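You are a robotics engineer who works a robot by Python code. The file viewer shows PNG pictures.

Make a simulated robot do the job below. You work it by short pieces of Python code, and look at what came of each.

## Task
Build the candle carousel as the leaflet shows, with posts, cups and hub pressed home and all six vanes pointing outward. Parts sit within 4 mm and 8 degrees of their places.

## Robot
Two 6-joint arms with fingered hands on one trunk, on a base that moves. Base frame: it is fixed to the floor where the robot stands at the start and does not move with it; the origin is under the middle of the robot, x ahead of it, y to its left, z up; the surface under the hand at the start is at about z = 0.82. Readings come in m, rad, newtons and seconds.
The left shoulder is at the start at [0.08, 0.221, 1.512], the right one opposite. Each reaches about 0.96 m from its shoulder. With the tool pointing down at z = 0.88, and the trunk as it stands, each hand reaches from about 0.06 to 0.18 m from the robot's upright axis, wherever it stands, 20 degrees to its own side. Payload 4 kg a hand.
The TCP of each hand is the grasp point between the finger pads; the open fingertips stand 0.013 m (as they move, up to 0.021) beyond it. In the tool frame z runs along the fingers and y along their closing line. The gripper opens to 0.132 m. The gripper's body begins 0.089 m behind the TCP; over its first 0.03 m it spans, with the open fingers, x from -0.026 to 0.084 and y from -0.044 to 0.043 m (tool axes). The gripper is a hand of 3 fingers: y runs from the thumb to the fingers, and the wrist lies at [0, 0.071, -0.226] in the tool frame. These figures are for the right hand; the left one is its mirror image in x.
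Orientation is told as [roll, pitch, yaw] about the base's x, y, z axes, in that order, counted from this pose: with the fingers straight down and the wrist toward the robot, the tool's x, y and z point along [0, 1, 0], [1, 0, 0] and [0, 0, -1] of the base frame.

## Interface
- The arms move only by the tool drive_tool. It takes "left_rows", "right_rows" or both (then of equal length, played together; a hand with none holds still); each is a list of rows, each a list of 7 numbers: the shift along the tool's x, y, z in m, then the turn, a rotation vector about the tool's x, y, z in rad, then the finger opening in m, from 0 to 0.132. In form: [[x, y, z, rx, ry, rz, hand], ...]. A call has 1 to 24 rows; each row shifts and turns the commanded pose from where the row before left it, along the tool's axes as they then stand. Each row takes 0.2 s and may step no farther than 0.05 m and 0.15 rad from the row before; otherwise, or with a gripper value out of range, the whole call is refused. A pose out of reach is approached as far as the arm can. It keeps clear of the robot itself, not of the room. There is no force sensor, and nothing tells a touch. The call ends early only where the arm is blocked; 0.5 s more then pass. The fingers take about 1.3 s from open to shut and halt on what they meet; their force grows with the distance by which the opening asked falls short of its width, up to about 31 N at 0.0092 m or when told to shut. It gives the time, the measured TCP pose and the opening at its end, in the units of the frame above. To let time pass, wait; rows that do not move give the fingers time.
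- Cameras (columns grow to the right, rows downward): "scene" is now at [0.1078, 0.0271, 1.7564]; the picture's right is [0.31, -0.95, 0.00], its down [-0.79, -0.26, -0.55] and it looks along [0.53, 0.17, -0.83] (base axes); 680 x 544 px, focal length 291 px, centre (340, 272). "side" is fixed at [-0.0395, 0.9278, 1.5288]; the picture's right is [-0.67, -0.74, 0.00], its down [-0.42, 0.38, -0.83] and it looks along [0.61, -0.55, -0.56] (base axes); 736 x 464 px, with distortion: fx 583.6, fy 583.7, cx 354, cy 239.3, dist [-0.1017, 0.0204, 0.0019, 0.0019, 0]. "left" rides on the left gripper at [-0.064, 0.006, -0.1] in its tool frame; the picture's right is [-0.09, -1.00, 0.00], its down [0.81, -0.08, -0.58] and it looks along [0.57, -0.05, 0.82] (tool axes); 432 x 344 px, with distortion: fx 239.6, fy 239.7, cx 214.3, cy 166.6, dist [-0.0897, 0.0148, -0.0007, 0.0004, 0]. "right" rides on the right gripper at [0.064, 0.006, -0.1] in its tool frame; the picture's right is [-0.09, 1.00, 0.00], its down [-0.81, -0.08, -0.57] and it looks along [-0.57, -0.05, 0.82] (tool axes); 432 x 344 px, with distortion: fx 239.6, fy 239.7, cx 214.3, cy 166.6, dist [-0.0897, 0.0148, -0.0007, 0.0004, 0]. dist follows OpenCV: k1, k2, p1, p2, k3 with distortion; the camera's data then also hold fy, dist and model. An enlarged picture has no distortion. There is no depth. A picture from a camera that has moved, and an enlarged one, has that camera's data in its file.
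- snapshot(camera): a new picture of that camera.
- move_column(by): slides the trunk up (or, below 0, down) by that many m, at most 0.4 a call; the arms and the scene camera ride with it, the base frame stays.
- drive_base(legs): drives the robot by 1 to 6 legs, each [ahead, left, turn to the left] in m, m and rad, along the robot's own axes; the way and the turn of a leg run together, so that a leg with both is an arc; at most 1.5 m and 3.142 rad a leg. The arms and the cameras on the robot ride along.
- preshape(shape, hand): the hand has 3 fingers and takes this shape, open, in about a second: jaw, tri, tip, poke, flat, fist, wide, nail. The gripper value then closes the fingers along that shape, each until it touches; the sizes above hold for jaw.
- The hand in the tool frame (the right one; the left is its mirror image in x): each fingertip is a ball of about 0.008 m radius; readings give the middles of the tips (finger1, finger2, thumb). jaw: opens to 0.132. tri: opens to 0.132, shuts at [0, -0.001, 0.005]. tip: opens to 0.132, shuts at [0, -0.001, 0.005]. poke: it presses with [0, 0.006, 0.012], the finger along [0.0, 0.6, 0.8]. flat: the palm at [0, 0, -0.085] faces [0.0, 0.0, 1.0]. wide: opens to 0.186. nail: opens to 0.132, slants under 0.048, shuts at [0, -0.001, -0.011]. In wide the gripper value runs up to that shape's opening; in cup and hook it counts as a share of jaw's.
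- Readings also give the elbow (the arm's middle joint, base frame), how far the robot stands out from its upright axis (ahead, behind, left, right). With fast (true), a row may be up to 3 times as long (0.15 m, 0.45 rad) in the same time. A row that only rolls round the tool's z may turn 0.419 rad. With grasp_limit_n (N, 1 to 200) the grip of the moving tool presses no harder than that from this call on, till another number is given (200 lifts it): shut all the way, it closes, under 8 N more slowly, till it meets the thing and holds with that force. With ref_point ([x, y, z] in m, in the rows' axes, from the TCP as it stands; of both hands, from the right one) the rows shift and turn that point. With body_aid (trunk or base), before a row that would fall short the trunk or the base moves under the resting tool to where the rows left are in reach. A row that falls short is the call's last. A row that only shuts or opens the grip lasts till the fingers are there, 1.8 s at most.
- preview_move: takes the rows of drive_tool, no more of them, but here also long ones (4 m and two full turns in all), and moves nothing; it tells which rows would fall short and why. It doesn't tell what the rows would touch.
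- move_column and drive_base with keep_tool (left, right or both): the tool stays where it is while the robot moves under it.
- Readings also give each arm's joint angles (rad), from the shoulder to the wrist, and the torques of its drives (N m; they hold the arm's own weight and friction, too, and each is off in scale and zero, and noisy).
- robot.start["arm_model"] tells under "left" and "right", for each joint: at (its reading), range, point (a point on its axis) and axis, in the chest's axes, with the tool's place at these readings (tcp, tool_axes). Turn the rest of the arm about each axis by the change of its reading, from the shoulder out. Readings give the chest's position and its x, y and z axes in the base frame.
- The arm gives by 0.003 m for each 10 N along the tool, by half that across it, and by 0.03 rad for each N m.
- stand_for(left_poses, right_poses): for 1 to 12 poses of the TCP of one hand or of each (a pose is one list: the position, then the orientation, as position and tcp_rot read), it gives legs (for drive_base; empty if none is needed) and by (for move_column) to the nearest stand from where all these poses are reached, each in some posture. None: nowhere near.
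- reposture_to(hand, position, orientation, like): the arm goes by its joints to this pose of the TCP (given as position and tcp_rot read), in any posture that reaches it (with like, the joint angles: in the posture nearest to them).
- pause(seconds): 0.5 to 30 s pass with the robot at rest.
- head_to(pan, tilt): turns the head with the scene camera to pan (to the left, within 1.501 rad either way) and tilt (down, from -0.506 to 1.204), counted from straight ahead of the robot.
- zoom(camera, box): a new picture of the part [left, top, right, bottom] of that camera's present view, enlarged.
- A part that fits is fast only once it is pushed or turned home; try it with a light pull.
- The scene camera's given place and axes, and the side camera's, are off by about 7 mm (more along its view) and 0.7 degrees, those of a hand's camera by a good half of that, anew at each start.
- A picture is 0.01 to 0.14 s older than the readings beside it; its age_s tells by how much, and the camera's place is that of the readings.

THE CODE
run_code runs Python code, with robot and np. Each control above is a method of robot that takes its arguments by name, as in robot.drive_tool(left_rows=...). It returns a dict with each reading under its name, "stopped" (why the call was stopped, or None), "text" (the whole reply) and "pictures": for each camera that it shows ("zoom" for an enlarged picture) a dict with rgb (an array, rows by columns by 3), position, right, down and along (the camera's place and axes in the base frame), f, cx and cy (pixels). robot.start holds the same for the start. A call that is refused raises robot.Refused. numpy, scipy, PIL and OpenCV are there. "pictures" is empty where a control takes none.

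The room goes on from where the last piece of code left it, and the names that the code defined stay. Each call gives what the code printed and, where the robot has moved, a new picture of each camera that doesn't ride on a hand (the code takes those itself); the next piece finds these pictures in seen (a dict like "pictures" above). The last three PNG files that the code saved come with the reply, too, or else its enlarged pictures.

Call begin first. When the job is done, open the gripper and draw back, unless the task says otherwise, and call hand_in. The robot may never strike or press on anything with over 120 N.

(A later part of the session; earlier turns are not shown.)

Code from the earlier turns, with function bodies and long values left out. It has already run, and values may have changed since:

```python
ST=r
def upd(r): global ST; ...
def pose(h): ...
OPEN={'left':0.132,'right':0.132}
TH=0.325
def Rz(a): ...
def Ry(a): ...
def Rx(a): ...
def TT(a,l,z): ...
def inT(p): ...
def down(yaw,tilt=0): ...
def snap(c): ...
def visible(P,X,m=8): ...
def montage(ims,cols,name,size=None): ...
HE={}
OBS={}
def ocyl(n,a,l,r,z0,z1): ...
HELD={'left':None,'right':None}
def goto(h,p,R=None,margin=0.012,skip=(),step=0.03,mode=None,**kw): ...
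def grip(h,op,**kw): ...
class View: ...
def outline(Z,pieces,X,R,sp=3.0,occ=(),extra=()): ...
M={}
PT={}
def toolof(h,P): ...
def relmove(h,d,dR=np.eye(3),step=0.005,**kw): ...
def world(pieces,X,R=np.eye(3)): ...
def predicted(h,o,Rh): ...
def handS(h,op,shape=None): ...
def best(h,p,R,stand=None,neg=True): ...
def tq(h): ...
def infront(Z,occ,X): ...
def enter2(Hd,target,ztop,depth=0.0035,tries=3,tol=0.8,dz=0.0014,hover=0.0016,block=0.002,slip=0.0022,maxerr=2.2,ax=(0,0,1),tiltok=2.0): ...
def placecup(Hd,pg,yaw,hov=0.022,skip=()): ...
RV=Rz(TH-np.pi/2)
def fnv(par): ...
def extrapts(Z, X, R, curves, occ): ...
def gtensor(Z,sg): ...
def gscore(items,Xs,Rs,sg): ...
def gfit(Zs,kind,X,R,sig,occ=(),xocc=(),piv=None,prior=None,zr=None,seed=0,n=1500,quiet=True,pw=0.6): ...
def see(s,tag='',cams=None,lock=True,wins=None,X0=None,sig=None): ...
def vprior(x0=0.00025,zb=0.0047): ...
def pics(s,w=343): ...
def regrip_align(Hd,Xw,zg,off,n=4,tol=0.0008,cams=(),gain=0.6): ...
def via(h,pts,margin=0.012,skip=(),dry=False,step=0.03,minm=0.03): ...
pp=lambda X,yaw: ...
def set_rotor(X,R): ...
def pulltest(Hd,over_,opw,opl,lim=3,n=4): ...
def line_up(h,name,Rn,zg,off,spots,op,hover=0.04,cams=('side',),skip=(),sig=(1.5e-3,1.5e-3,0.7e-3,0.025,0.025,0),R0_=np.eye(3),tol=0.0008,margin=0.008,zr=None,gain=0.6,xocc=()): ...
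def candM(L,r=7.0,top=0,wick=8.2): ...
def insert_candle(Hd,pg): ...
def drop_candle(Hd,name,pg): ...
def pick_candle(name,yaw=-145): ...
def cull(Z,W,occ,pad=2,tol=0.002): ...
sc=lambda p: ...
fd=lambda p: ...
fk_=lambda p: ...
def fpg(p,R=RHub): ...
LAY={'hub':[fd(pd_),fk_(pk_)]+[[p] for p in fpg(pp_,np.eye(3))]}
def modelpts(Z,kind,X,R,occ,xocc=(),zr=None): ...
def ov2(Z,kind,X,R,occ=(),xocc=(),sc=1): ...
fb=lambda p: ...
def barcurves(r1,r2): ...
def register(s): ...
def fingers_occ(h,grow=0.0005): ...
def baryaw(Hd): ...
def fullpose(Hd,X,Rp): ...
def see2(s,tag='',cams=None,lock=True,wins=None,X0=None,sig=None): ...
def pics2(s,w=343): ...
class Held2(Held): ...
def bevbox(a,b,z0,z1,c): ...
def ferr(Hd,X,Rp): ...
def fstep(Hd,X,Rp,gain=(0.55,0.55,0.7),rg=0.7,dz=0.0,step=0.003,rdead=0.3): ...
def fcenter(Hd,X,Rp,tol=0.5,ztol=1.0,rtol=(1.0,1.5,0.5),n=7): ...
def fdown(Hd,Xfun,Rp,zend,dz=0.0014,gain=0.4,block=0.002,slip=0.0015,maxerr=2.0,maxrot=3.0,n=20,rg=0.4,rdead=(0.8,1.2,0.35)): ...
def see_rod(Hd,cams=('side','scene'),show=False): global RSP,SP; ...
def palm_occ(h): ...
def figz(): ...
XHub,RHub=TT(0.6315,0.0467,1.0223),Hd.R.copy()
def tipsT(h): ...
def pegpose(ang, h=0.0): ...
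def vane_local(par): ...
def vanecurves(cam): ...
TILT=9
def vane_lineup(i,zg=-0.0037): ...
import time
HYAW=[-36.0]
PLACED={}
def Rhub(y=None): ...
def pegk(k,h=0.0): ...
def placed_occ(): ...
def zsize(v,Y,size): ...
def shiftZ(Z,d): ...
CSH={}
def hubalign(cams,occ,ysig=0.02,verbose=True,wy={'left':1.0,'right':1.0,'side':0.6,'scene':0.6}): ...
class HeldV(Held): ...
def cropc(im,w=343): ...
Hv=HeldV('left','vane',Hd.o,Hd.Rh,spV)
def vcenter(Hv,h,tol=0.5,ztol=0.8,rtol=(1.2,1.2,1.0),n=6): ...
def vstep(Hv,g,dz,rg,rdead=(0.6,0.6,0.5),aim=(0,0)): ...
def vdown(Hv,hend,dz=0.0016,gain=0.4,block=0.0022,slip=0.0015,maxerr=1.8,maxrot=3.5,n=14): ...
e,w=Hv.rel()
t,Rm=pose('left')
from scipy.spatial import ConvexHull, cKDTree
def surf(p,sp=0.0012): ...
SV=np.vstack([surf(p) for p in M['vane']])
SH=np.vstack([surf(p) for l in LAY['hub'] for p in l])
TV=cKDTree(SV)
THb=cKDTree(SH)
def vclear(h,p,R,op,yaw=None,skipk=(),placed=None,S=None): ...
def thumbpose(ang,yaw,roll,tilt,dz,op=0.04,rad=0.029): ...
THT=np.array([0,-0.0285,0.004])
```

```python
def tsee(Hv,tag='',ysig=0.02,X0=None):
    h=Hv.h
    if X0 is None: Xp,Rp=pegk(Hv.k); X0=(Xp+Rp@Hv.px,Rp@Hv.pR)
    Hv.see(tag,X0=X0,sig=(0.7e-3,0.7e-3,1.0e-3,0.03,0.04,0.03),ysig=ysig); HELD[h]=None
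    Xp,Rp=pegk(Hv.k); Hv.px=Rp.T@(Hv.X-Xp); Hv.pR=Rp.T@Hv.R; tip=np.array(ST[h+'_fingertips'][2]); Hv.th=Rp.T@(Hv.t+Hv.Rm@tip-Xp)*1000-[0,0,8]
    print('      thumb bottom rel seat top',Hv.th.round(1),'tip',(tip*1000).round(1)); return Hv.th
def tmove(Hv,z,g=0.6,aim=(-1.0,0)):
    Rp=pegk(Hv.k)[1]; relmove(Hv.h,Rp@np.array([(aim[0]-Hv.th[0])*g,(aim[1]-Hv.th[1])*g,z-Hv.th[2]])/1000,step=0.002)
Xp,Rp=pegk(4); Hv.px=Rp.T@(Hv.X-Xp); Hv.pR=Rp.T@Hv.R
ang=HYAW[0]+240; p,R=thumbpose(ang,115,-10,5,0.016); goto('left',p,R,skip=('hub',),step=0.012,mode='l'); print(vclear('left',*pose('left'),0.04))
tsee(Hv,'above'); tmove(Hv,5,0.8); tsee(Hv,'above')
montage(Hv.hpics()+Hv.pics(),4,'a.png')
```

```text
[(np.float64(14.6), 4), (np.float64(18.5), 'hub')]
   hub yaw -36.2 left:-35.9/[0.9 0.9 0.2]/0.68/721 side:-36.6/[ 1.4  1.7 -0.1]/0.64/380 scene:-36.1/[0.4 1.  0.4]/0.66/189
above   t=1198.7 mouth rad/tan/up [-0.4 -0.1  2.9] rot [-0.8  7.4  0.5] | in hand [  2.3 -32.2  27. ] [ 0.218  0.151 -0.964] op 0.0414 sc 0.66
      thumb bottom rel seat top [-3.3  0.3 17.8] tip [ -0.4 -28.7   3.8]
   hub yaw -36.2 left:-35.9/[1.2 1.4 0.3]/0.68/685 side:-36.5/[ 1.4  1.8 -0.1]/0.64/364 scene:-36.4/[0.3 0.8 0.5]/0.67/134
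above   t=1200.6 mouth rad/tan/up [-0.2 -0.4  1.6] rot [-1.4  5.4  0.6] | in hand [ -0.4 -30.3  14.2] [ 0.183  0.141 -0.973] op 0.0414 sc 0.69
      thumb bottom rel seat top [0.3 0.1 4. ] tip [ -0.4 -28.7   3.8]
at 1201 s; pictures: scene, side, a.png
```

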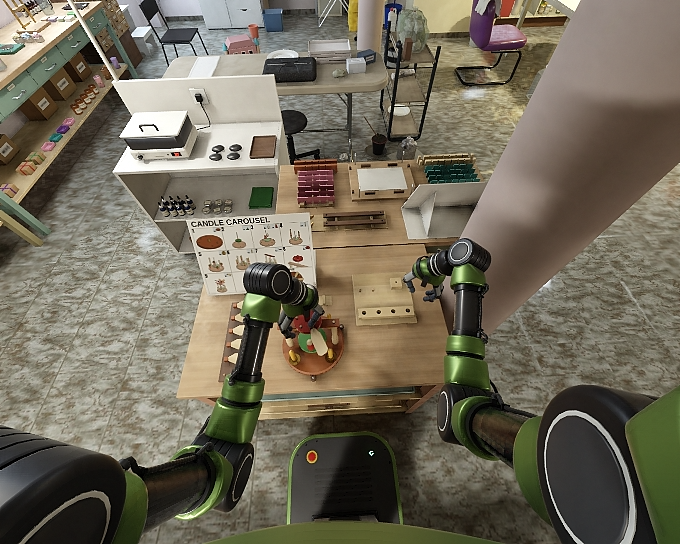

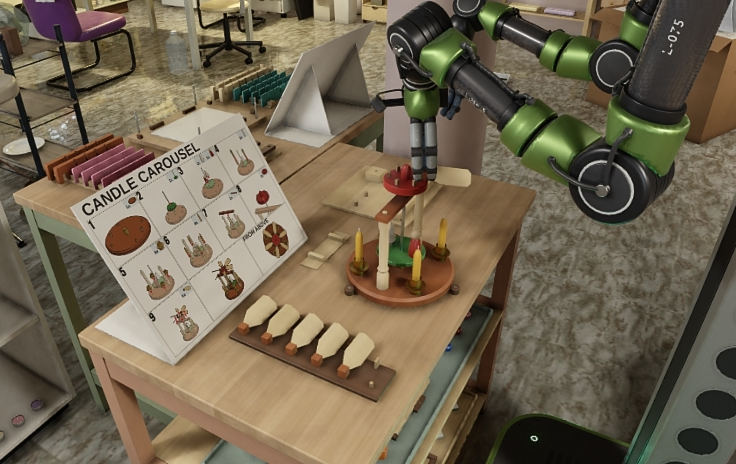

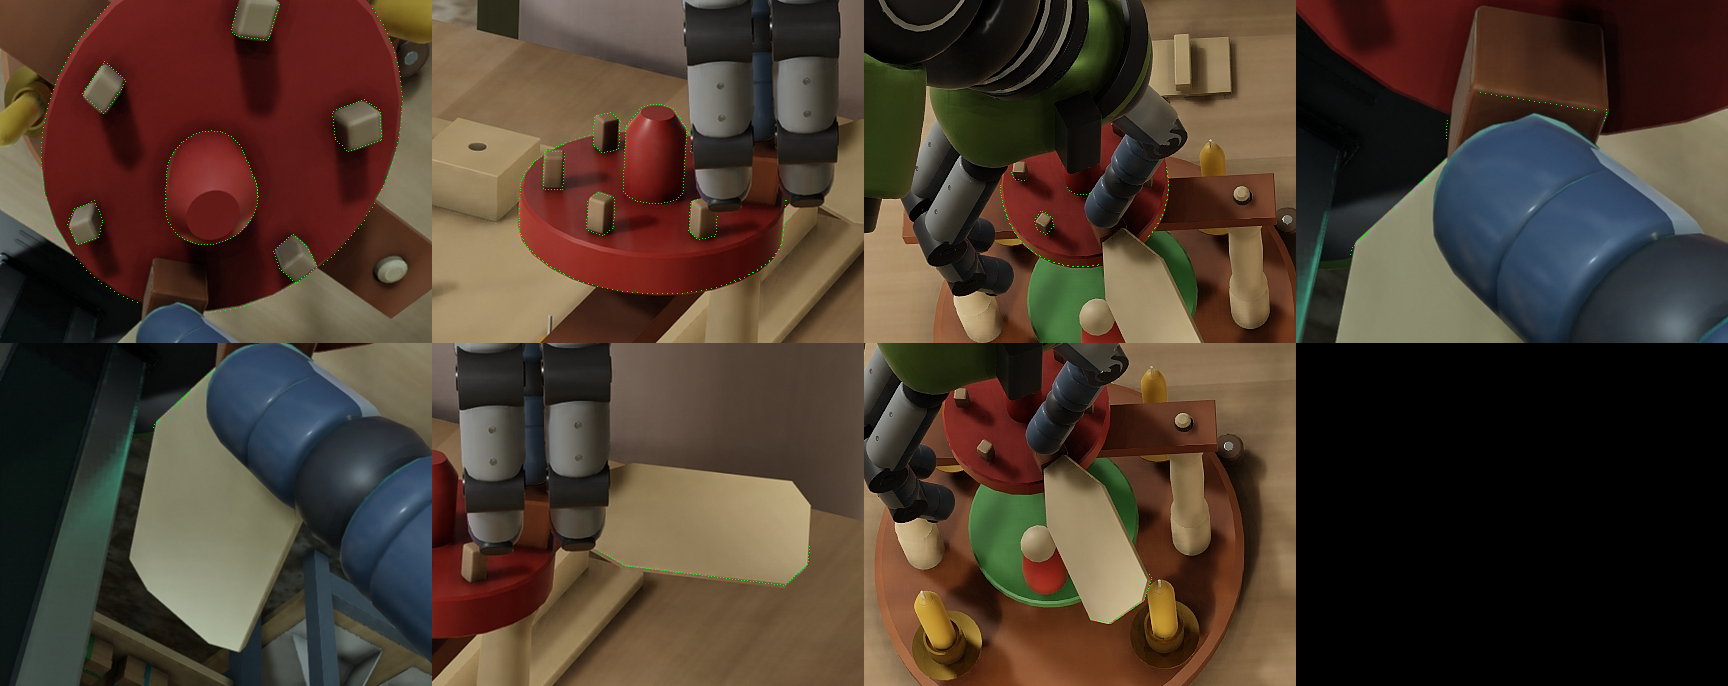

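```python
def placed_occ(skip=None): return sum([world(M['vane'],*pegk(k,h)) for k,h in PLACED.items() if k!=skip],[])
def _see(s,tag='',X0=None,sig=None,ysig=0.015,cams=None,**kw):
    h=s.h; X,R=predicted(h,s.o,s.Rh) if X0 is None else X0; fo=fingers_occ(h); po=palm_occ(h); pl=placed_occ(s.k); cams=(h,)+tuple(s.cams if cams is None else cams); y0=HYAW[0]
    g='right' if h=='left' else 'left'
    if np.linalg.norm(pose(g)[0]-XHub)<0.25: fo=fo+fingers_occ(g)
    s.hocc=fo+po+pl+world(M['vane'],X,R); Vs,s.Zh,sh=hubalign(cams,s.hocc,ysig); Zs=[]
    t,Rm=toolof(h,Vs[h].P); t=t+sh[h]
    if X0 is None: X,R=t+Rm@s.o,Rm@s.Rh
    elif s.k in PLACED: dR=Rz(np.radians(HYAW[0]-y0)); X,R=XHub+dR@(X-XHub),dR@R
    for c in cams:
        for dz,size in (s.spots if c in HE else [((0.035,0,-0.005),0.06)]):
            Y=X+R@np.array(dz)-sh[c]
            if visible(Vs[c].P,Y): Zs.append(shiftZ(zsize(Vs[c],Y,size),sh[c]))
    s.xocc=placed_occ(s.k); s.fo=fo
    X,R=gfit(Zs,'vane',X,R,sig or s.sig,occ=fo,xocc=s.xocc,piv=np.array([0,0,-0.005]),n=1000)
    s.X,s.R,s.Zs,s.t,s.Rm=X,R,Zs,t,Rm; s.o,s.Rh=Rm.T@(X-t),Rm.T@R; s.register(); s.tr=pose(h)[0]; e,w=s.rel()
    print(f'{tag:7s} t={ST["time_s"]} mouth rad/tan/up',e.round(1),'rot',w.round(1),'| in hand',(s.o*1000).round(1),s.Rh[:,2].round(3),'op',ST[h+'_opening'],'sc %.2f'%gfit.score)
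    return X,R
HeldV.see=_see
tsee(Hv,'above'); q0=tq('left')
for z in (1.5,0.0,-1.2):
    tmove(Hv,z,0.5 if z>1 else 0.0); tsee(Hv,'press'); print('   dtq',(tq('left')-q0).round(2))
montage(Hv.hpics()+Hv.pics(),4,'a.png')
```

```text
hub yaw -36.2 left:-35.9/[1.2 1.4 0.3]/0.68/685 side:-36.5/[ 1.4  1.8 -0. ]/0.64/364 scene:-36.4/[0.3 0.8 0.5]/0.67/136
above   t=1200.6 mouth rad/tan/up [-0.3 -0.1  1.1] rot [-0.3  4.5  0.2] | in hand [ -0.9 -30.4  14.7] [ 0.169  0.161 -0.972] op 0.0414 sc 0.69
      thumb bottom rel seat top [0.3 0.1 4. ] tip [ -0.4 -28.7   3.8]
   hub yaw -36.2 left:-36.1/[1.7 0.  0.3]/0.68/689 side:-36.6/[0.9 0.8 0.1]/0.64/362 scene:-35.8/[ 0.3 -0.3  0.5]/0.67/137
press   t=1201.6 mouth rad/tan/up [-0.5 -0.1  0.4] rot [-0.   0.2  0.3] | in hand [ -1.3 -28.8  14. ] [ 0.09   0.166 -0.982] op 0.0403 sc 0.69
      thumb bottom rel seat top [-1.2  1.1  2.4] tip [ -1.1 -28.3   3.9]
   dtq [ 0.2  -2.93  0.68 -0.48 -0.27 -0.33 -0.02]
   hub yaw -36.1 left:-36.0/[1.  1.2 0.5]/0.68/685 side:-36.5/[ 1.1  1.6 -0.2]/0.64/359 scene:-35.3/[0.  1.1 0.6]/0.66/134
press   t=1202.4 mouth rad/tan/up [-0.4 -0.2  0.3] rot [0.2 0.3 0.2] | in hand [ -1.2 -29.2  14.4] [ 0.089  0.166 -0.982] op 0.04 sc 0.69
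      thumb bottom rel seat top [-1.2  0.6  2.8] tip [ -1.1 -28.3   3.9]
   dtq [ 0.46 -3.66  1.22 -1.35 -0.32 -0.15 -0.28]
   hub yaw -36.2 left:-36.1/[1.5 1.4 1.1]/0.68/680 side:-36.5/[ 1.5  1.5 -0.1]/0.64/366 scene:-36.3/[0.6 0.7 0.8]/0.66/127
press   t=1203.4 mouth rad/tan/up [-0.5 -0.   0.3] rot [-0.1  0.4  0.3] | in hand [ -1.2 -28.3  13.7] [ 0.089  0.153 -0.984] op 0.0408 sc 0.69
      thumb bottom rel seat top [0.2 0.7 3.1] tip [  0.3 -27.3   2.9]
   dtq [ 1.21 -8.63  0.43 -3.8  -0.87 -0.26 -0.44]
at 1203 s; pictures: scene, side, a.png
```

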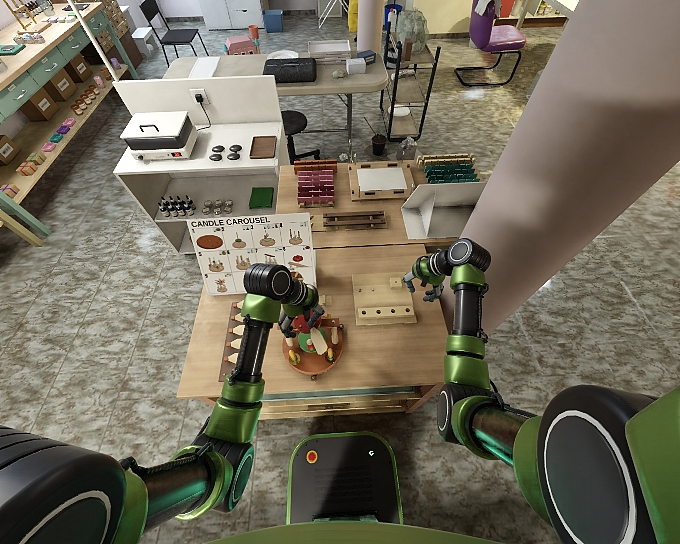

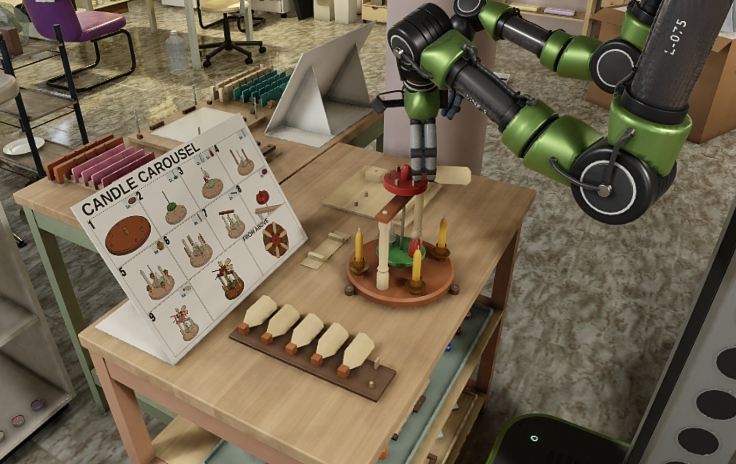

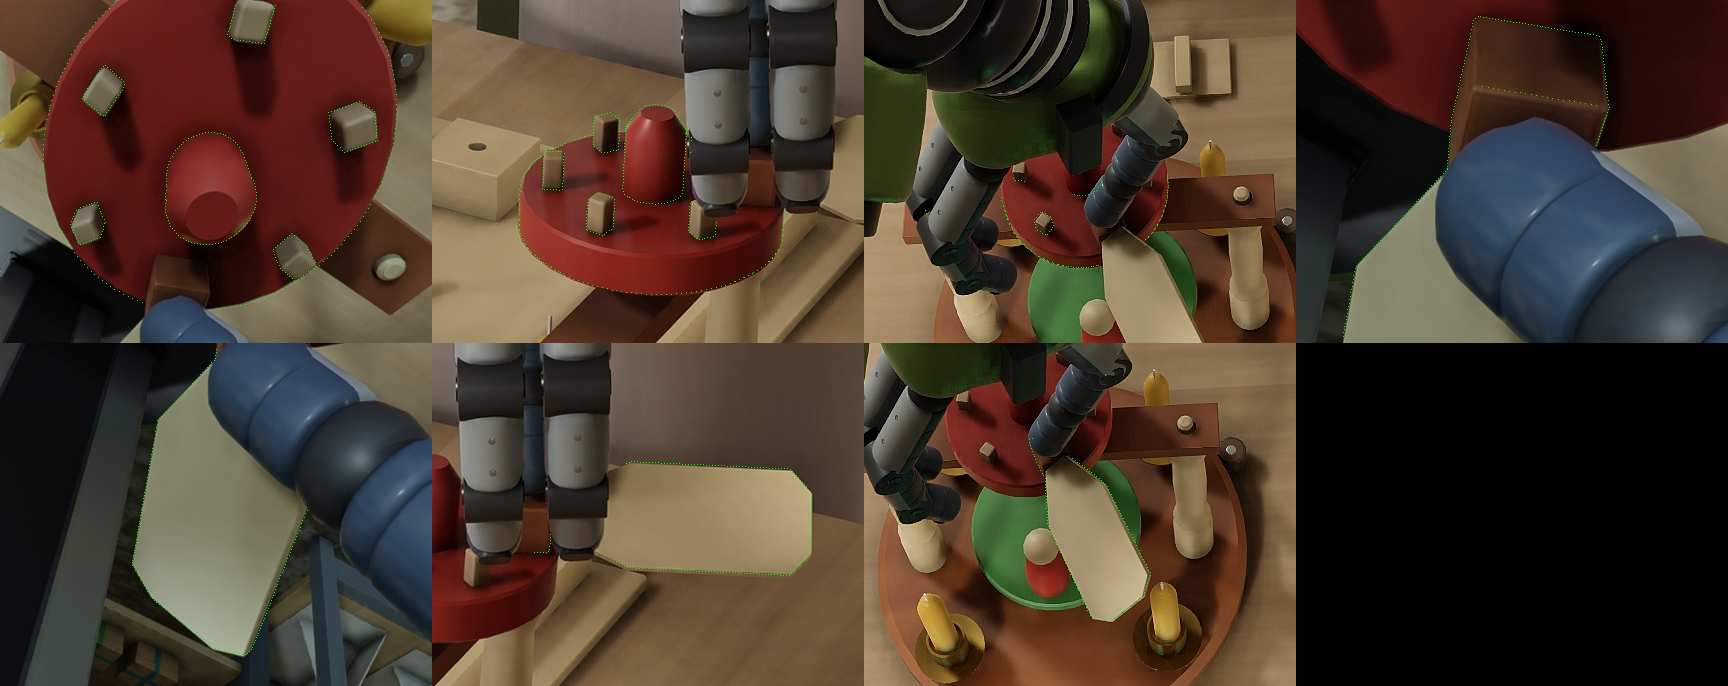

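```python
PLACED[4]=0.0
relmove('left',[0,0,0.0045],step=0.002); print('dtq',(tq('left')-q0).round(2))
def drag(h,a0,da,rad=0.029,stepdeg=4):
    n=int(np.ceil(abs(da)/stepdeg)); A=np.radians(np.linspace(a0,a0+da,n+1))+TH; P=np.c_[np.cos(A),np.sin(A),0*A]*rad; Rm=pose(h)[1]
    rows=[list(map(float,Rm.T@d))+[0,0,0,OPEN[h]] for d in np.diff(P,axis=0)]; r=upd(robot.drive_tool(**{h+'_rows':rows})); 
    if r.get('stopped'): print(r['stopped'])
drag('left',HYAW[0]+240,15); HYAW[0]+=14; tsee(Hv,'drag',ysig=0.07); print('dtq',(tq('left')-q0).round(2))
montage(Hv.hpics()+Hv.pics(),4,'a.png')
```

```text
dtq [-0.78 -5.33  0.25 -1.77 -0.32 -0.14 -0.07]
   hub yaw -20.7 left:-20.4/[0.4 1.5 1.7]/0.68/689 side:-21.0/[ 0.7  2.2 -0.3]/0.64/347 scene:-20.8/[0.  1.7 0.6]/0.64/150
drag    t=1205.7 mouth rad/tan/up [0.2 0.6 0.6] rot [1.5 0.9 0.3] | in hand [  0.1 -31.8  13.4] [ 0.106  0.185 -0.977] op 0.0421 sc 0.63
      thumb bottom rel seat top [-0.7  0.6  1.8] tip [ -0.3 -30.4   4.3]
dtq [-0.97 -4.11  0.7  -0.99 -0.14 -0.02 -0.1 ]
at 1207 s; pictures: scene, side, a.png
```

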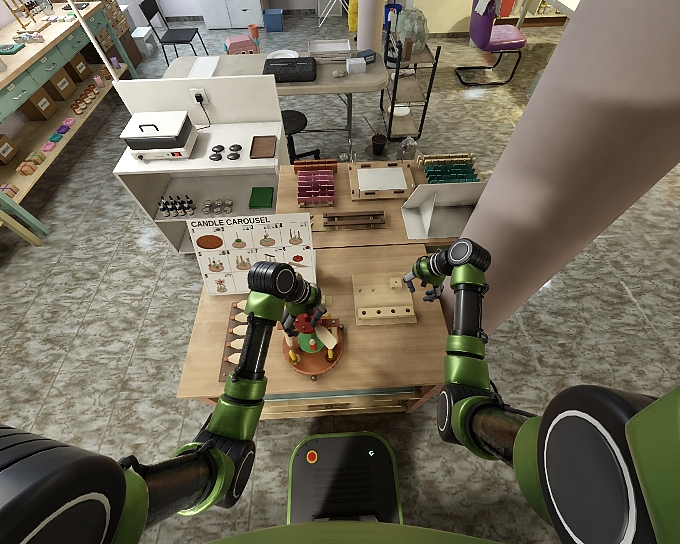

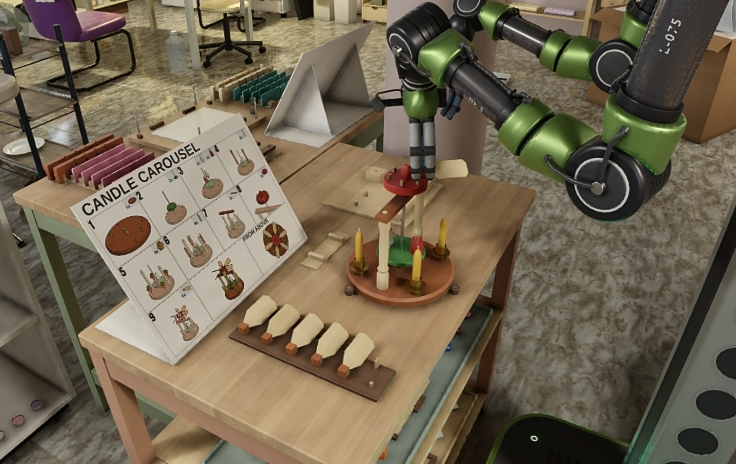

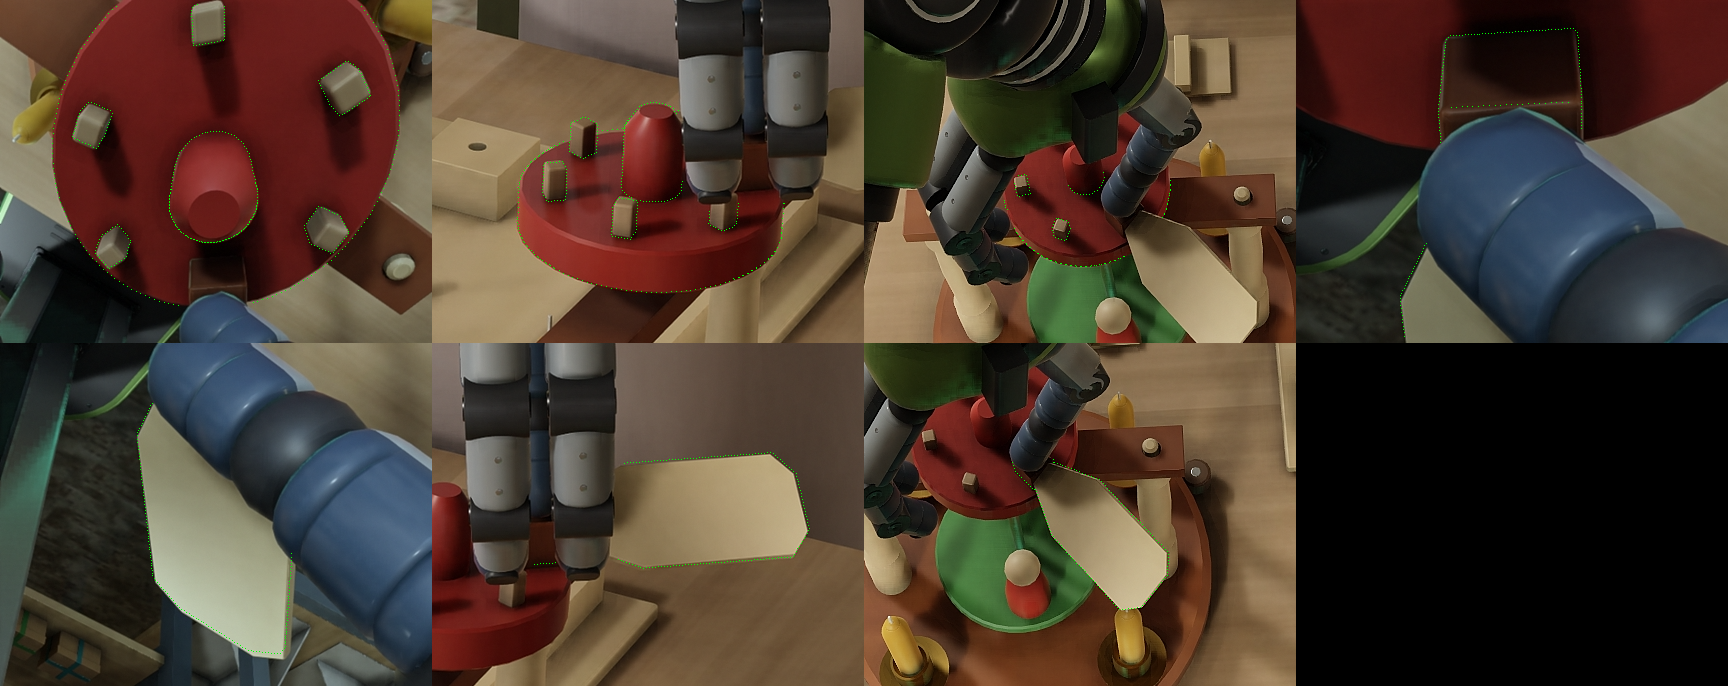

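```python
da=24-HYAW[0]; drag('left',HYAW[0]+240,da); HYAW[0]+=da; upd(robot.pause(seconds=0.5))
relmove('left',[0,0,0.006],step=0.0015); relmove('left',[0,0,0.014],step=0.005); upd(robot.pause(seconds=0.5))
tsee(Hv,'free',ysig=0.07)
montage(Hv.hpics()+Hv.pics(),4,'a.png')
```

```text
hub yaw 14.7 left:14.7/[-1.5  2.1  1.7]/0.54/677 side:5.5/[-1.6  2.4  0.8]/0.60/431 scene:18.0/[-1.9  1.1  0.5]/0.54/231
free    t=1213.5 mouth rad/tan/up [ 0.1 -1.4 -0.5] rot [-0.5  6.9 -4.9] | in hand [  1.6 -32.4  31.6] [ 0.16   0.077 -0.984] op 0.0401 sc 0.31
      thumb bottom rel seat top [ 0.1  2.5 18.7] tip [ -0.2 -28.8   4.3]
at 1214 s; pictures: scene, side, a.png
```

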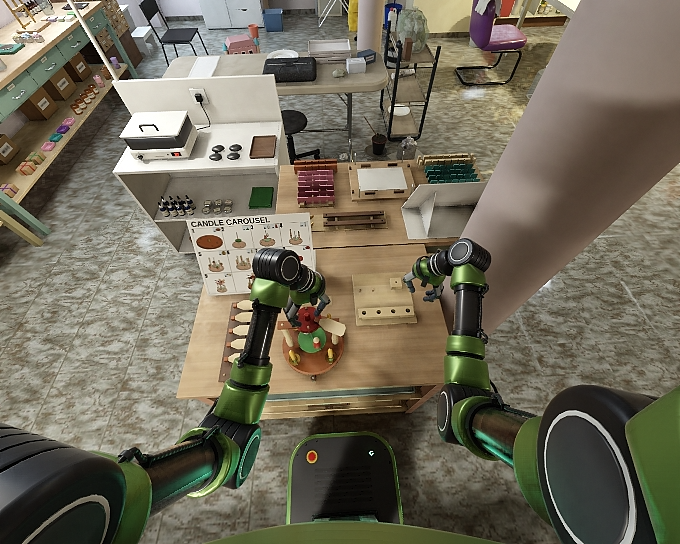

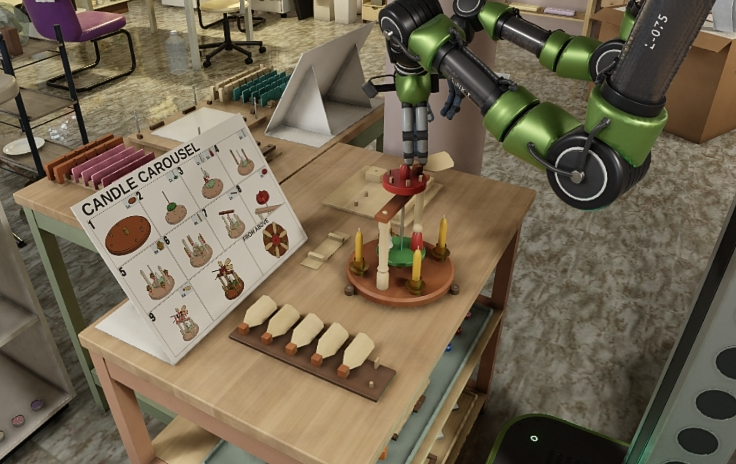

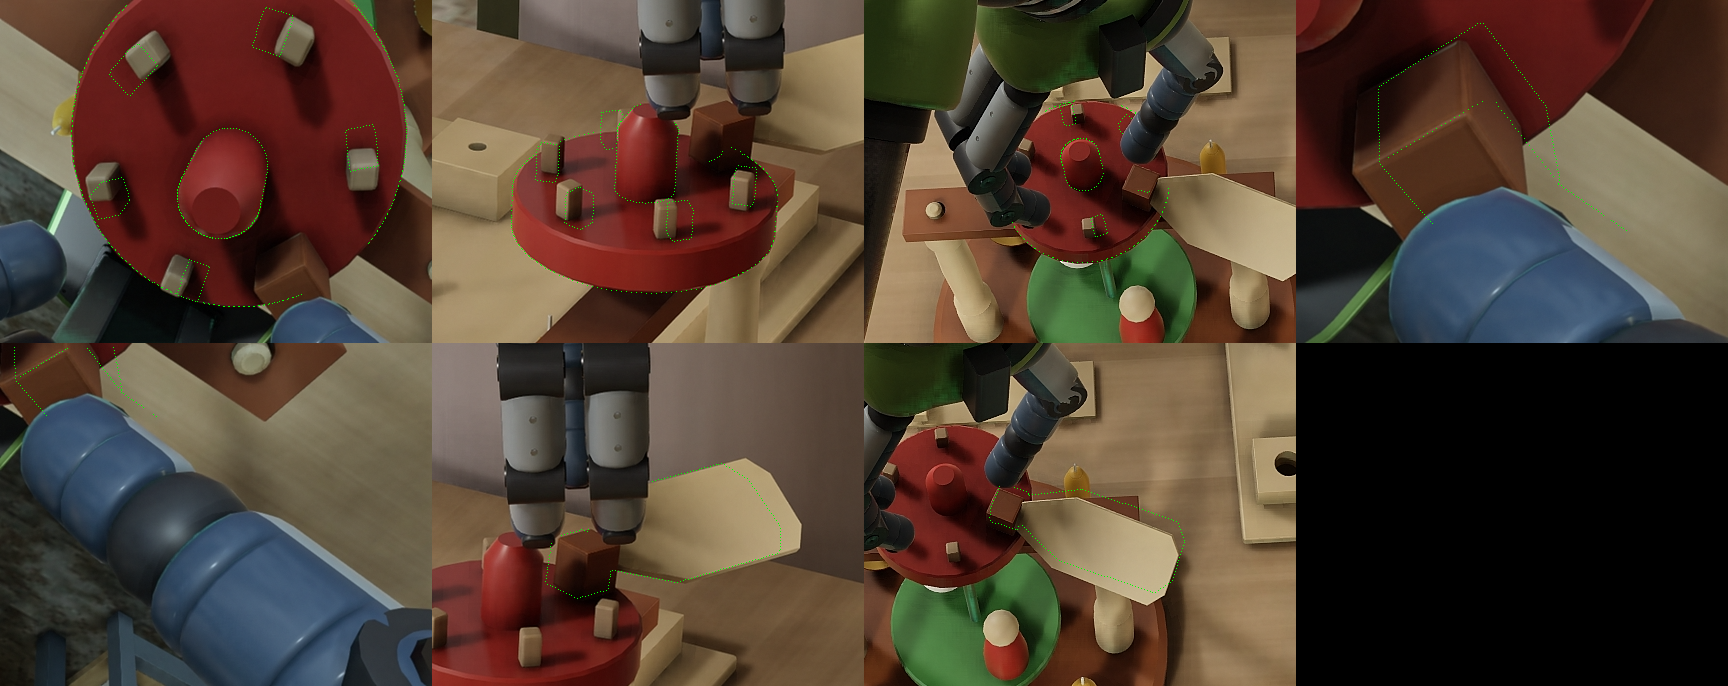

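```python
def yawscan(cams=('side','scene'),rng=(-180,180),verbose=True):
    occ=[]
    for h in ('left','right'):
        if np.linalg.norm(pose(h)[0]-XHub)<0.3: occ+=fingers_occ(h)+palm_occ(h)
    ys=HYAW[0]+np.arange(rng[0],rng[1],0.5); S=np.zeros(len(ys))
    for c in cams:
        v=View(c); Z=shiftZ(zsize(v,XHub+[0,0,0.02],0.125),CSH.get(c,np.zeros(3)))
        for i0 in range(0,len(ys),12):
            yy=ys[i0:i0+12]; ym=yy.mean(); P=[];N=[]
            for k,h in PLACED.items():
                X,R=pegpose(ym+60*k,h); R=R@Ry(np.radians(3)); a,b=outline(Z,M['vane'],X,R,sp=2.5,occ=occ); P.append((a@R.T+X-XHub)@Rhub(ym)); N.append(b)
            for k in range(6):
                if k in PLACED: continue
                a,b=outline(Z,LAY['hub'][2+k],XHub,Rhub(ym),sp=1.5,occ=occ); P.append(a); N.append(b)
            P=np.vstack(P);N=np.vstack(N)
            if len(P): S[i0:i0+12]+=gscore([(Z,P,N,1.0)],np.tile(XHub,(len(yy),1)),np.array([Rhub(y) for y in yy]),1.6)/max(len(P),150)
    y=float(ys[S.argmax()]); HYAW[0]=y
    if verbose: print('   yawscan t=%.1f'%ST['time_s'],y,'score %.2f'%S.max(),'2nd %.2f'%S[np.abs(ys-y)>8].max())
    return y
print([inT(np.vstack(LAY['hub'][2+k]).mean(0)@Rz(TH).T).round(3) for k in range(6)])
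t0=time.time(); yawscan(rng=(-60,60)); print(time.time()-t0); upd(robot.pause(seconds=2)); yawscan(rng=(-60,60))
tsee(Hv,'free',ysig=0.02)
montage(Hv.hpics()+Hv.pics(),4,'a.png')
```

```text
[array([0.03 , 0.   , 0.019]), array([0.015, 0.026, 0.019]), array([-0.015,  0.026,  0.019]), array([-0.03 ,  0.   ,  0.019]), array([-0.015, -0.026,  0.019]), array([ 0.015, -0.026,  0.019])]
   yawscan t=1213.5 5.694213644968308 score 1.20 2nd 0.78
7.185112714767456
   yawscan t=1215.5 5.694213644968308 score 1.20 2nd 0.78
   hub yaw 5.6 left:5.9/[-1.5  2.1  1.4]/0.67/679 side:5.3/[-1.7  3.3  0.9]/0.64/404 scene:5.4/[-2.   1.2  0.8]/0.63/217
free    t=1215.5 mouth rad/tan/up [-0.   0.6  0.6] rot [ 1.5  4.5 -0.5] | in hand [  3.5 -29.2  30.8] [ 0.163  0.14  -0.977] op 0.0401 sc 0.61
      thumb bottom rel seat top [-0.7  7.2 18.4] tip [ -0.2 -28.8   4.3]
at 1216 s; pictures: scene, side, a.png
```

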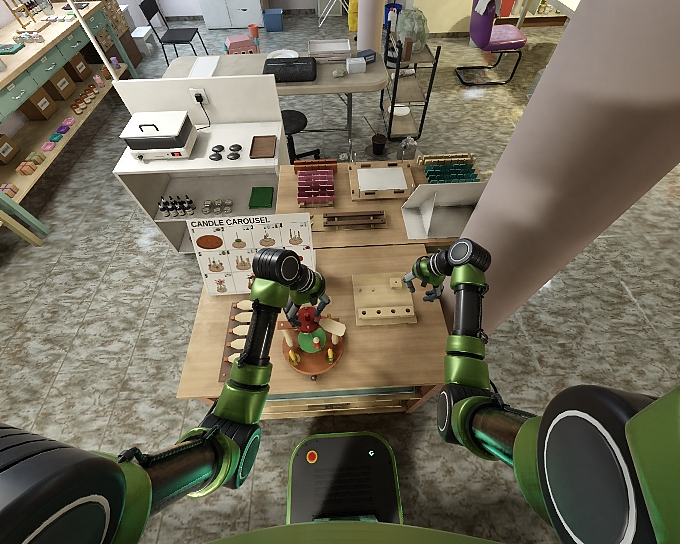

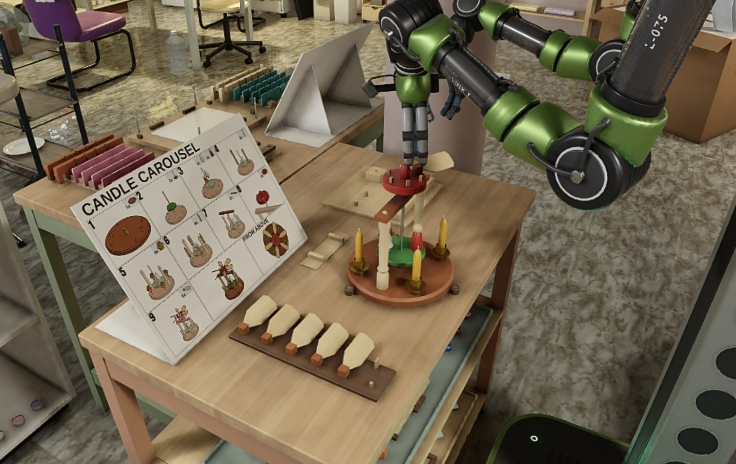

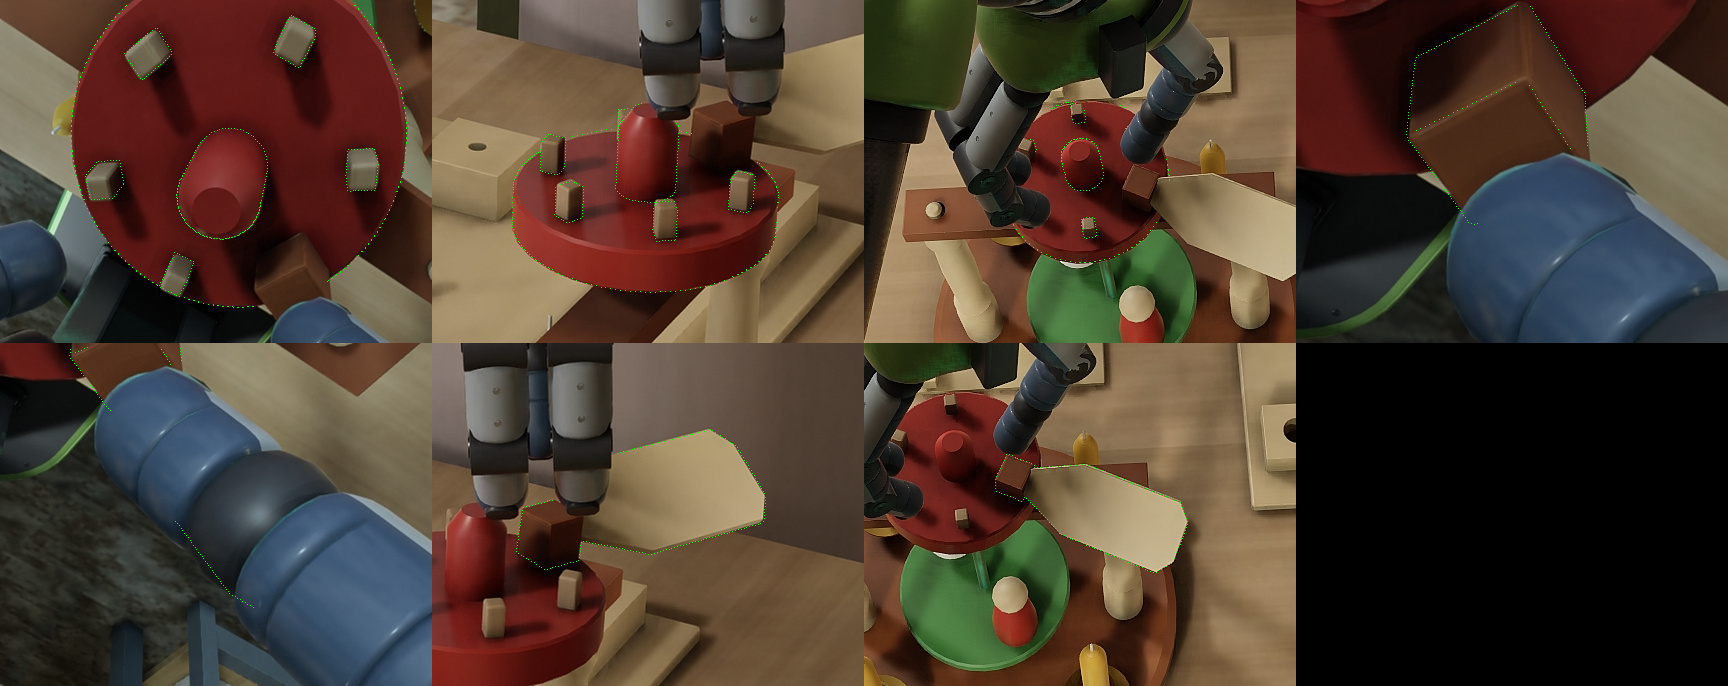

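```python
def tapproach(Hv,yaw=115):
    ang=HYAW[0]+60*Hv.k; h0=max(Hv.px[2],0); p,R=thumbpose(ang,yaw,-10,5,0.012+h0); c=vclear('left',p,R,0.04); print('   clear',c[:3]); assert c[0][0]>4
    goto('left',p,R,skip=('hub','vp'),step=0.012,mode='l'); tsee(Hv,'above'); tmove(Hv,5+max(Hv.px[2],0)*1000,0.8); tsee(Hv,'above')
def tpress(Hv,over=2.0):
    d=Hv.th[2]-2.5+over; z0=Hv.th[2]; tmove(Hv,z0-d,0.5); tsee(Hv,'press'); PLACED[Hv.k]=max(float(Hv.px[2]),0.0)
def tturn(Hv,target,chunk=20):
    while abs(target-HYAW[0])>1.5:
        da=float(np.clip(target-HYAW[0],-chunk,chunk)); y0=HYAW[0]; drag('left',HYAW[0]+60*Hv.k,da); HYAW[0]+=da; upd(robot.pause(seconds=0.5)); yawscan(rng=(-25,25),cams=('scene',)); tsee(Hv,'drag',ysig=0.02)
        if abs(HYAW[0]-y0-da)>6 or np.hypot(Hv.th[0]+1,Hv.th[1])>4: print('   lost it'); return False
    return True
def tlift(Hv):
    relmove('left',[0,0,0.006],step=0.0015); relmove('left',[0,0,0.014],step=0.005); upd(robot.pause(seconds=0.5)); yawscan(rng=(-25,25)); Hv.pR=Ry(np.radians(4)); tsee(Hv,'free'); PLACED[Hv.k]=max(float(Hv.px[2]),0.0)
tapproach(Hv); q0=tq('left'); tpress(Hv); print('dtq',(tq('left')-q0).round(2)); print(tturn(Hv,24)); print('dtq',(tq('left')-q0).round(2))
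montage(Hv.hpics()+Hv.pics(),4,'a.png')
```

```text
clear [(np.float64(11.6), 4), (np.float64(16.3), 'hub')]
   hub yaw 5.7 left:5.8/[-0.4  1.9  0.4]/0.67/682 side:5.4/[-1.9  3.8  1.2]/0.64/392 scene:5.9/[-2.   1.2  0.3]/0.64/184
above   t=1216.4 mouth rad/tan/up [0.1 0.4 0.3] rot [1.1 4.6 0.5] | in hand [  0.1 -36.   23.9] [ 0.159  0.133 -0.978] op 0.0401 sc 0.65
      thumb bottom rel seat top [-2.7 -1.4 12.7] tip [ -0.2 -28.8   4.3]
   hub yaw 5.8 left:5.9/[-0.8  0.9  0.8]/0.68/672 side:5.4/[-1.9  3.9  1.2]/0.65/375 scene:6.0/[-1.9  1.1 -0.1]/0.63/162
above   t=1217.5 mouth rad/tan/up [ 0.2  0.2 -0.1] rot [0.7 4.4 0.3] | in hand [  0.2 -34.6  17.4] [ 0.151  0.132 -0.98 ] op 0.0401 sc 0.67
      thumb bottom rel seat top [-2.  -1.5  5.7] tip [ -0.2 -28.8   4.3]
   hub yaw 5.9 left:6.2/[-1.3  2.3  0.8]/0.67/673 side:5.4/[-1.7  4.   1.2]/0.64/372 scene:5.6/[-1.4  1.3 -0.3]/0.62/146
press   t=1218.5 mouth rad/tan/up [ 0.   0.3 -0.4] rot [1.1 0.6 0.1] | in hand [ -0.6 -31.5  15. ] [ 0.105  0.176 -0.979] op 0.0396 sc 0.64
      thumb bottom rel seat top [-1.4 -1.   3.2] tip [ -0.1 -27.8   3.9]
dtq [-0.55 -1.77  0.39 -1.24 -0.14 -0.3   0.05]
   yawscan t=1220.6 22.0 score 0.60 2nd 0.26
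   hub yaw 21.5 left:21.6/[-2.5  1.7  0.3]/0.66/648 side:21.3/[-2.8  4.2  1.2]/0.61/387 scene:21.3/[-2.3  1.7  0.1]/0.64/205
drag    t=1220.6 mouth rad/tan/up [ 0.   0.3 -0.3] rot [ 0.3  0.5 -0.4] | in hand [  0.2 -33.1  15. ] [ 0.094  0.164 -0.982] op 0.0408 sc 0.65
      thumb bottom rel seat top [-2.7 -0.   3.2] tip [ -0.2 -28.7   4. ]
   yawscan t=1221.6 23.0 score 0.60 2nd 0.26
   hub yaw 22.7 left:22.9/[-2.1  2.2  0.7]/0.66/650 side:22.6/[-2.9  4.3  1.4]/0.61/392 scene:22.4/[-2.5  1.5  0.4]/0.64/197
drag    t=1221.6 mouth rad/tan/up [-0.2  0.5  0.2] rot [ 0.4  0.9 -0.6] | in hand [  0.1 -32.2  14.6] [ 0.1    0.157 -0.983] op 0.0396 sc 0.66
      thumb bottom rel seat top [-2.   0.5  3.2] tip [ -0.2 -28.7   4. ]
True
dtq [ 0.79 -1.76 -0.31 -1.45 -0.28 -0.15 -0.02]
at 1222 s; pictures: scene, side, a.png
```

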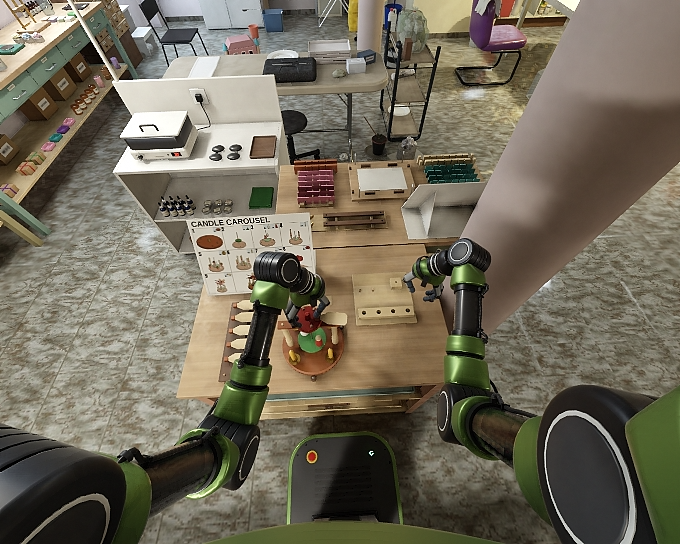

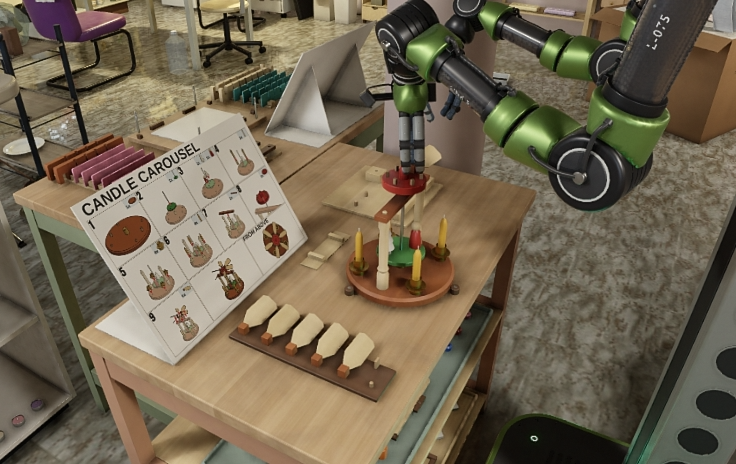

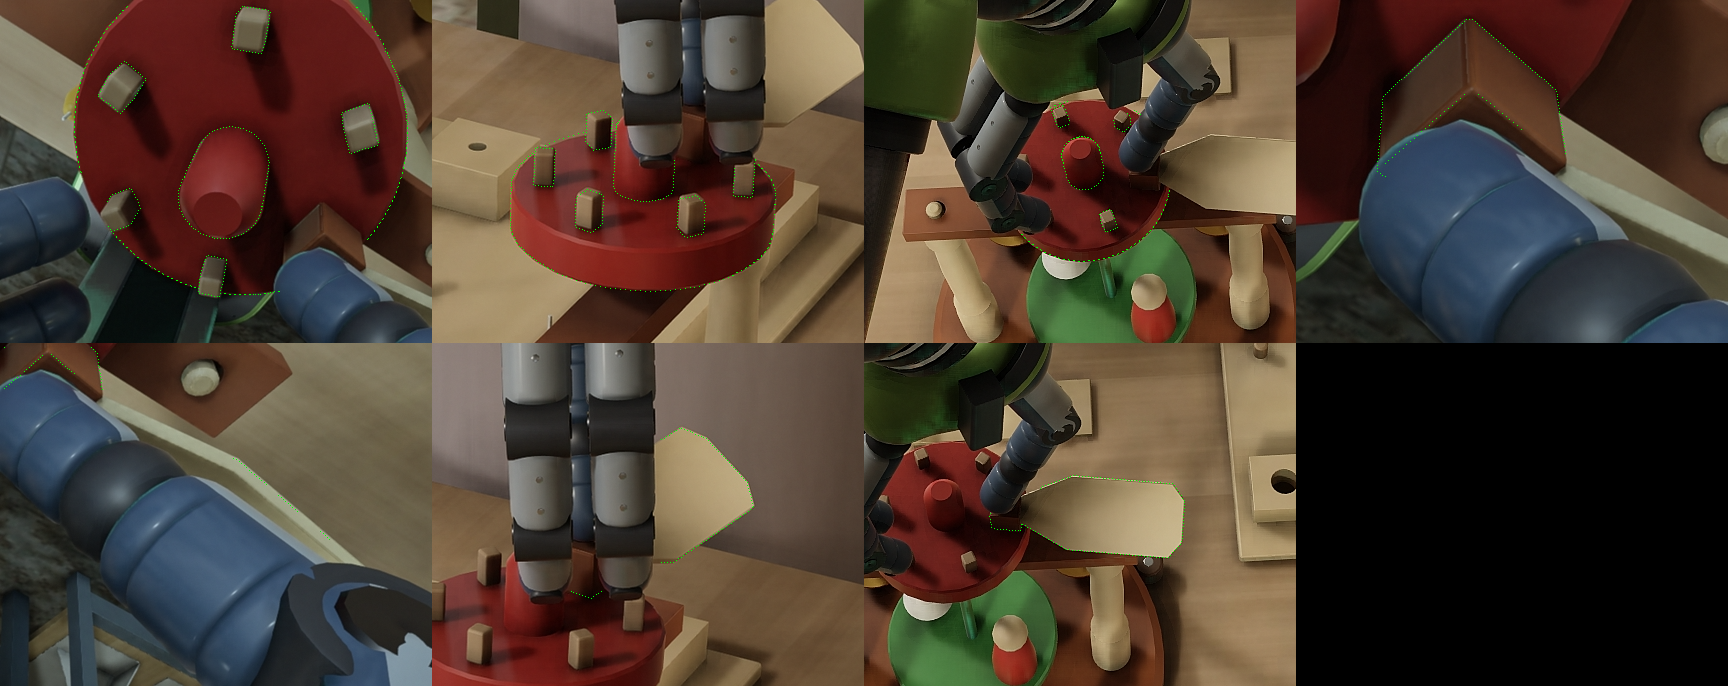

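```python
tlift(Hv)
def set_vobs():
    for k in [k for k in OBS if k.startswith('vp')]: OBS.pop(k)
    a,l,z=inT(XHub); ocyl('vp',a,l,0.119,z+0.008,z+0.038)
set_vobs()
def to_rack(i):
    t,Rm=pose('left'); a=inT(PT[f'v{i}'])[0]; Rn=down(180,TILT)
    if t[2]<1.085: relmove('left',[0,0,1.09-t[2]],step=0.01)
    t,Rm=pose('left')
    via('left',[(TT(0.58,0.2,1.10),down(135,7)),(TT(min(a,0.65),0.32,1.03),Rn),(TT(a,0.335,0.90),Rn)],margin=0.008)
def vane_grip(i):
    Hd=vane_lineup(i); ok=(np.abs(Hd.e)<[0.0013,0.001,0.0009]).all()
    if not ok: print('not aligned'); return Hd,False
    grip('left',0.016,grasp_limit_n=6); grip('left',0.0095,grasp_limit_n=6); upd(robot.pause(seconds=0.5))
    Hd.see('gripped',X0=(Hd.X,RV),sig=(0.8e-3,0.8e-3,0.5e-3,0.02,0.02,0.02),lock=False); ok=0.010<ST['left_opening']<0.0145 and gfit.score>0.5
    if not ok: return Hd,False
    for k in [k for k in OBS if k.startswith(f'v{i}#')]: OBS.pop(k)
    Hd.sig=(0.8e-3,0.8e-3,0.8e-3,0.03,0.03,0.03); relmove('left',[0,0,0.012],step=0.002); Hd.see('lift',lock=False)
    if Hd.X[2]<PT[f'v{i}'][2]+0.008 or gfit.score<0.5: return Hd,False
    relmove('left',[0,0,0.03],step=0.006); Hd.see('lift',lock=False); return Hd,True
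to_rack(4); Hd,ok=vane_grip(4); print(ok)
montage(Hd.pics()+[snap('left')['rgb']],3,'a.png')
```

```text
yawscan t=1224.3 22.692992135653157 score 1.13 2nd 0.68
   hub yaw 23.3 left:23.3/[-1.2  1.6  0.8]/0.66/676 side:23.0/[-2.8  4.6  1.5]/0.62/441 scene:23.6/[-2.4  0.9  0.9]/0.63/259
free    t=1224.3 mouth rad/tan/up [0.1 0.2 0.1] rot [ 0.7  4.1 -0. ] | in hand [ -0.5 -35.9  32.2] [ 0.134  0.117 -0.984] op 0.042 sc 0.65
      thumb bottom rel seat top [-0.7  1.2 20.5] tip [  0.  -30.    4.2]
   leg [0.58 0.2  1.1 ] (0.0097, 'hub#1') 0.294 0.03
   leg [0.5918 0.32   1.03  ] (0.0312, 'vp') 0.294 0.02
   leg [0.5918 0.335  0.9   ] (0.0397, 'v4#f') 0.33 0.03
hover    t=1232.7 part [0.5906 0.3365 0.8448] tilt [0.2 0.2] | in hand [-4.4  1.3 31.8] [ 0.156 -0.006 -0.988] op 0.0216 lk 0 sc 0.70
align    t=1234.1 part [0.5911 0.3363 0.8445] tilt [0.1 0. ] | in hand [-0.9  0.4  2.8] [ 0.158  0.008 -0.987] op 0.0216 lk 0 sc 0.69
    err [ 0.3821  1.145  -1.6589] yaw -0.8
align    t=1234.7 part [0.592  0.3366 0.8446] tilt [0.2 0.2] | in hand [-0.3  1.2  2.7] [ 0.154  0.005 -0.988] op 0.0216 lk 0 sc 0.69
    err [-0.3786  0.5399 -1.4776] yaw -0.7
align    t=1235.1 part [0.5921 0.3366 0.8446] tilt [0.  0.1] | in hand [-0.3  1.2  1.9] [ 0.156  0.007 -0.988] op 0.0216 lk 0 sc 0.70
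    err [-0.3592  0.7222 -0.6978] yaw -0.7
align    t=1235.7 part [0.5911 0.3369 0.8446] tilt [-0.  0.] | in hand [0.9 1.4 1.3] [ 0.157  0.009 -0.988] op 0.0216 lk 0 sc 0.69
    err [-0.5613 -0.4526  0.0953] yaw -0.6
gripped  t=1238.3 part [0.5905 0.3366 0.8446] tilt [-2.5  1.9] | in hand [1.5 1.9 1.6] [ 0.125  0.052 -0.991] op 0.0119 lk 0 sc 0.65
lift     t=1239.9 part [0.5902 0.3357 0.8571] tilt [-2.2  0.9] | in hand [1.6 2.2 1.6] [ 0.141  0.046 -0.989] op 0.0114 lk 0 sc 0.63
lift     t=1241.4 part [0.5895 0.3363 0.8849] tilt [2.1 2.4] | in hand [1.2 4.2 2.2] [ 0.117 -0.029 -0.993] op 0.0106 lk 0 sc 0.29
True
at 1241 s; pictures: scene, side, a.png
```

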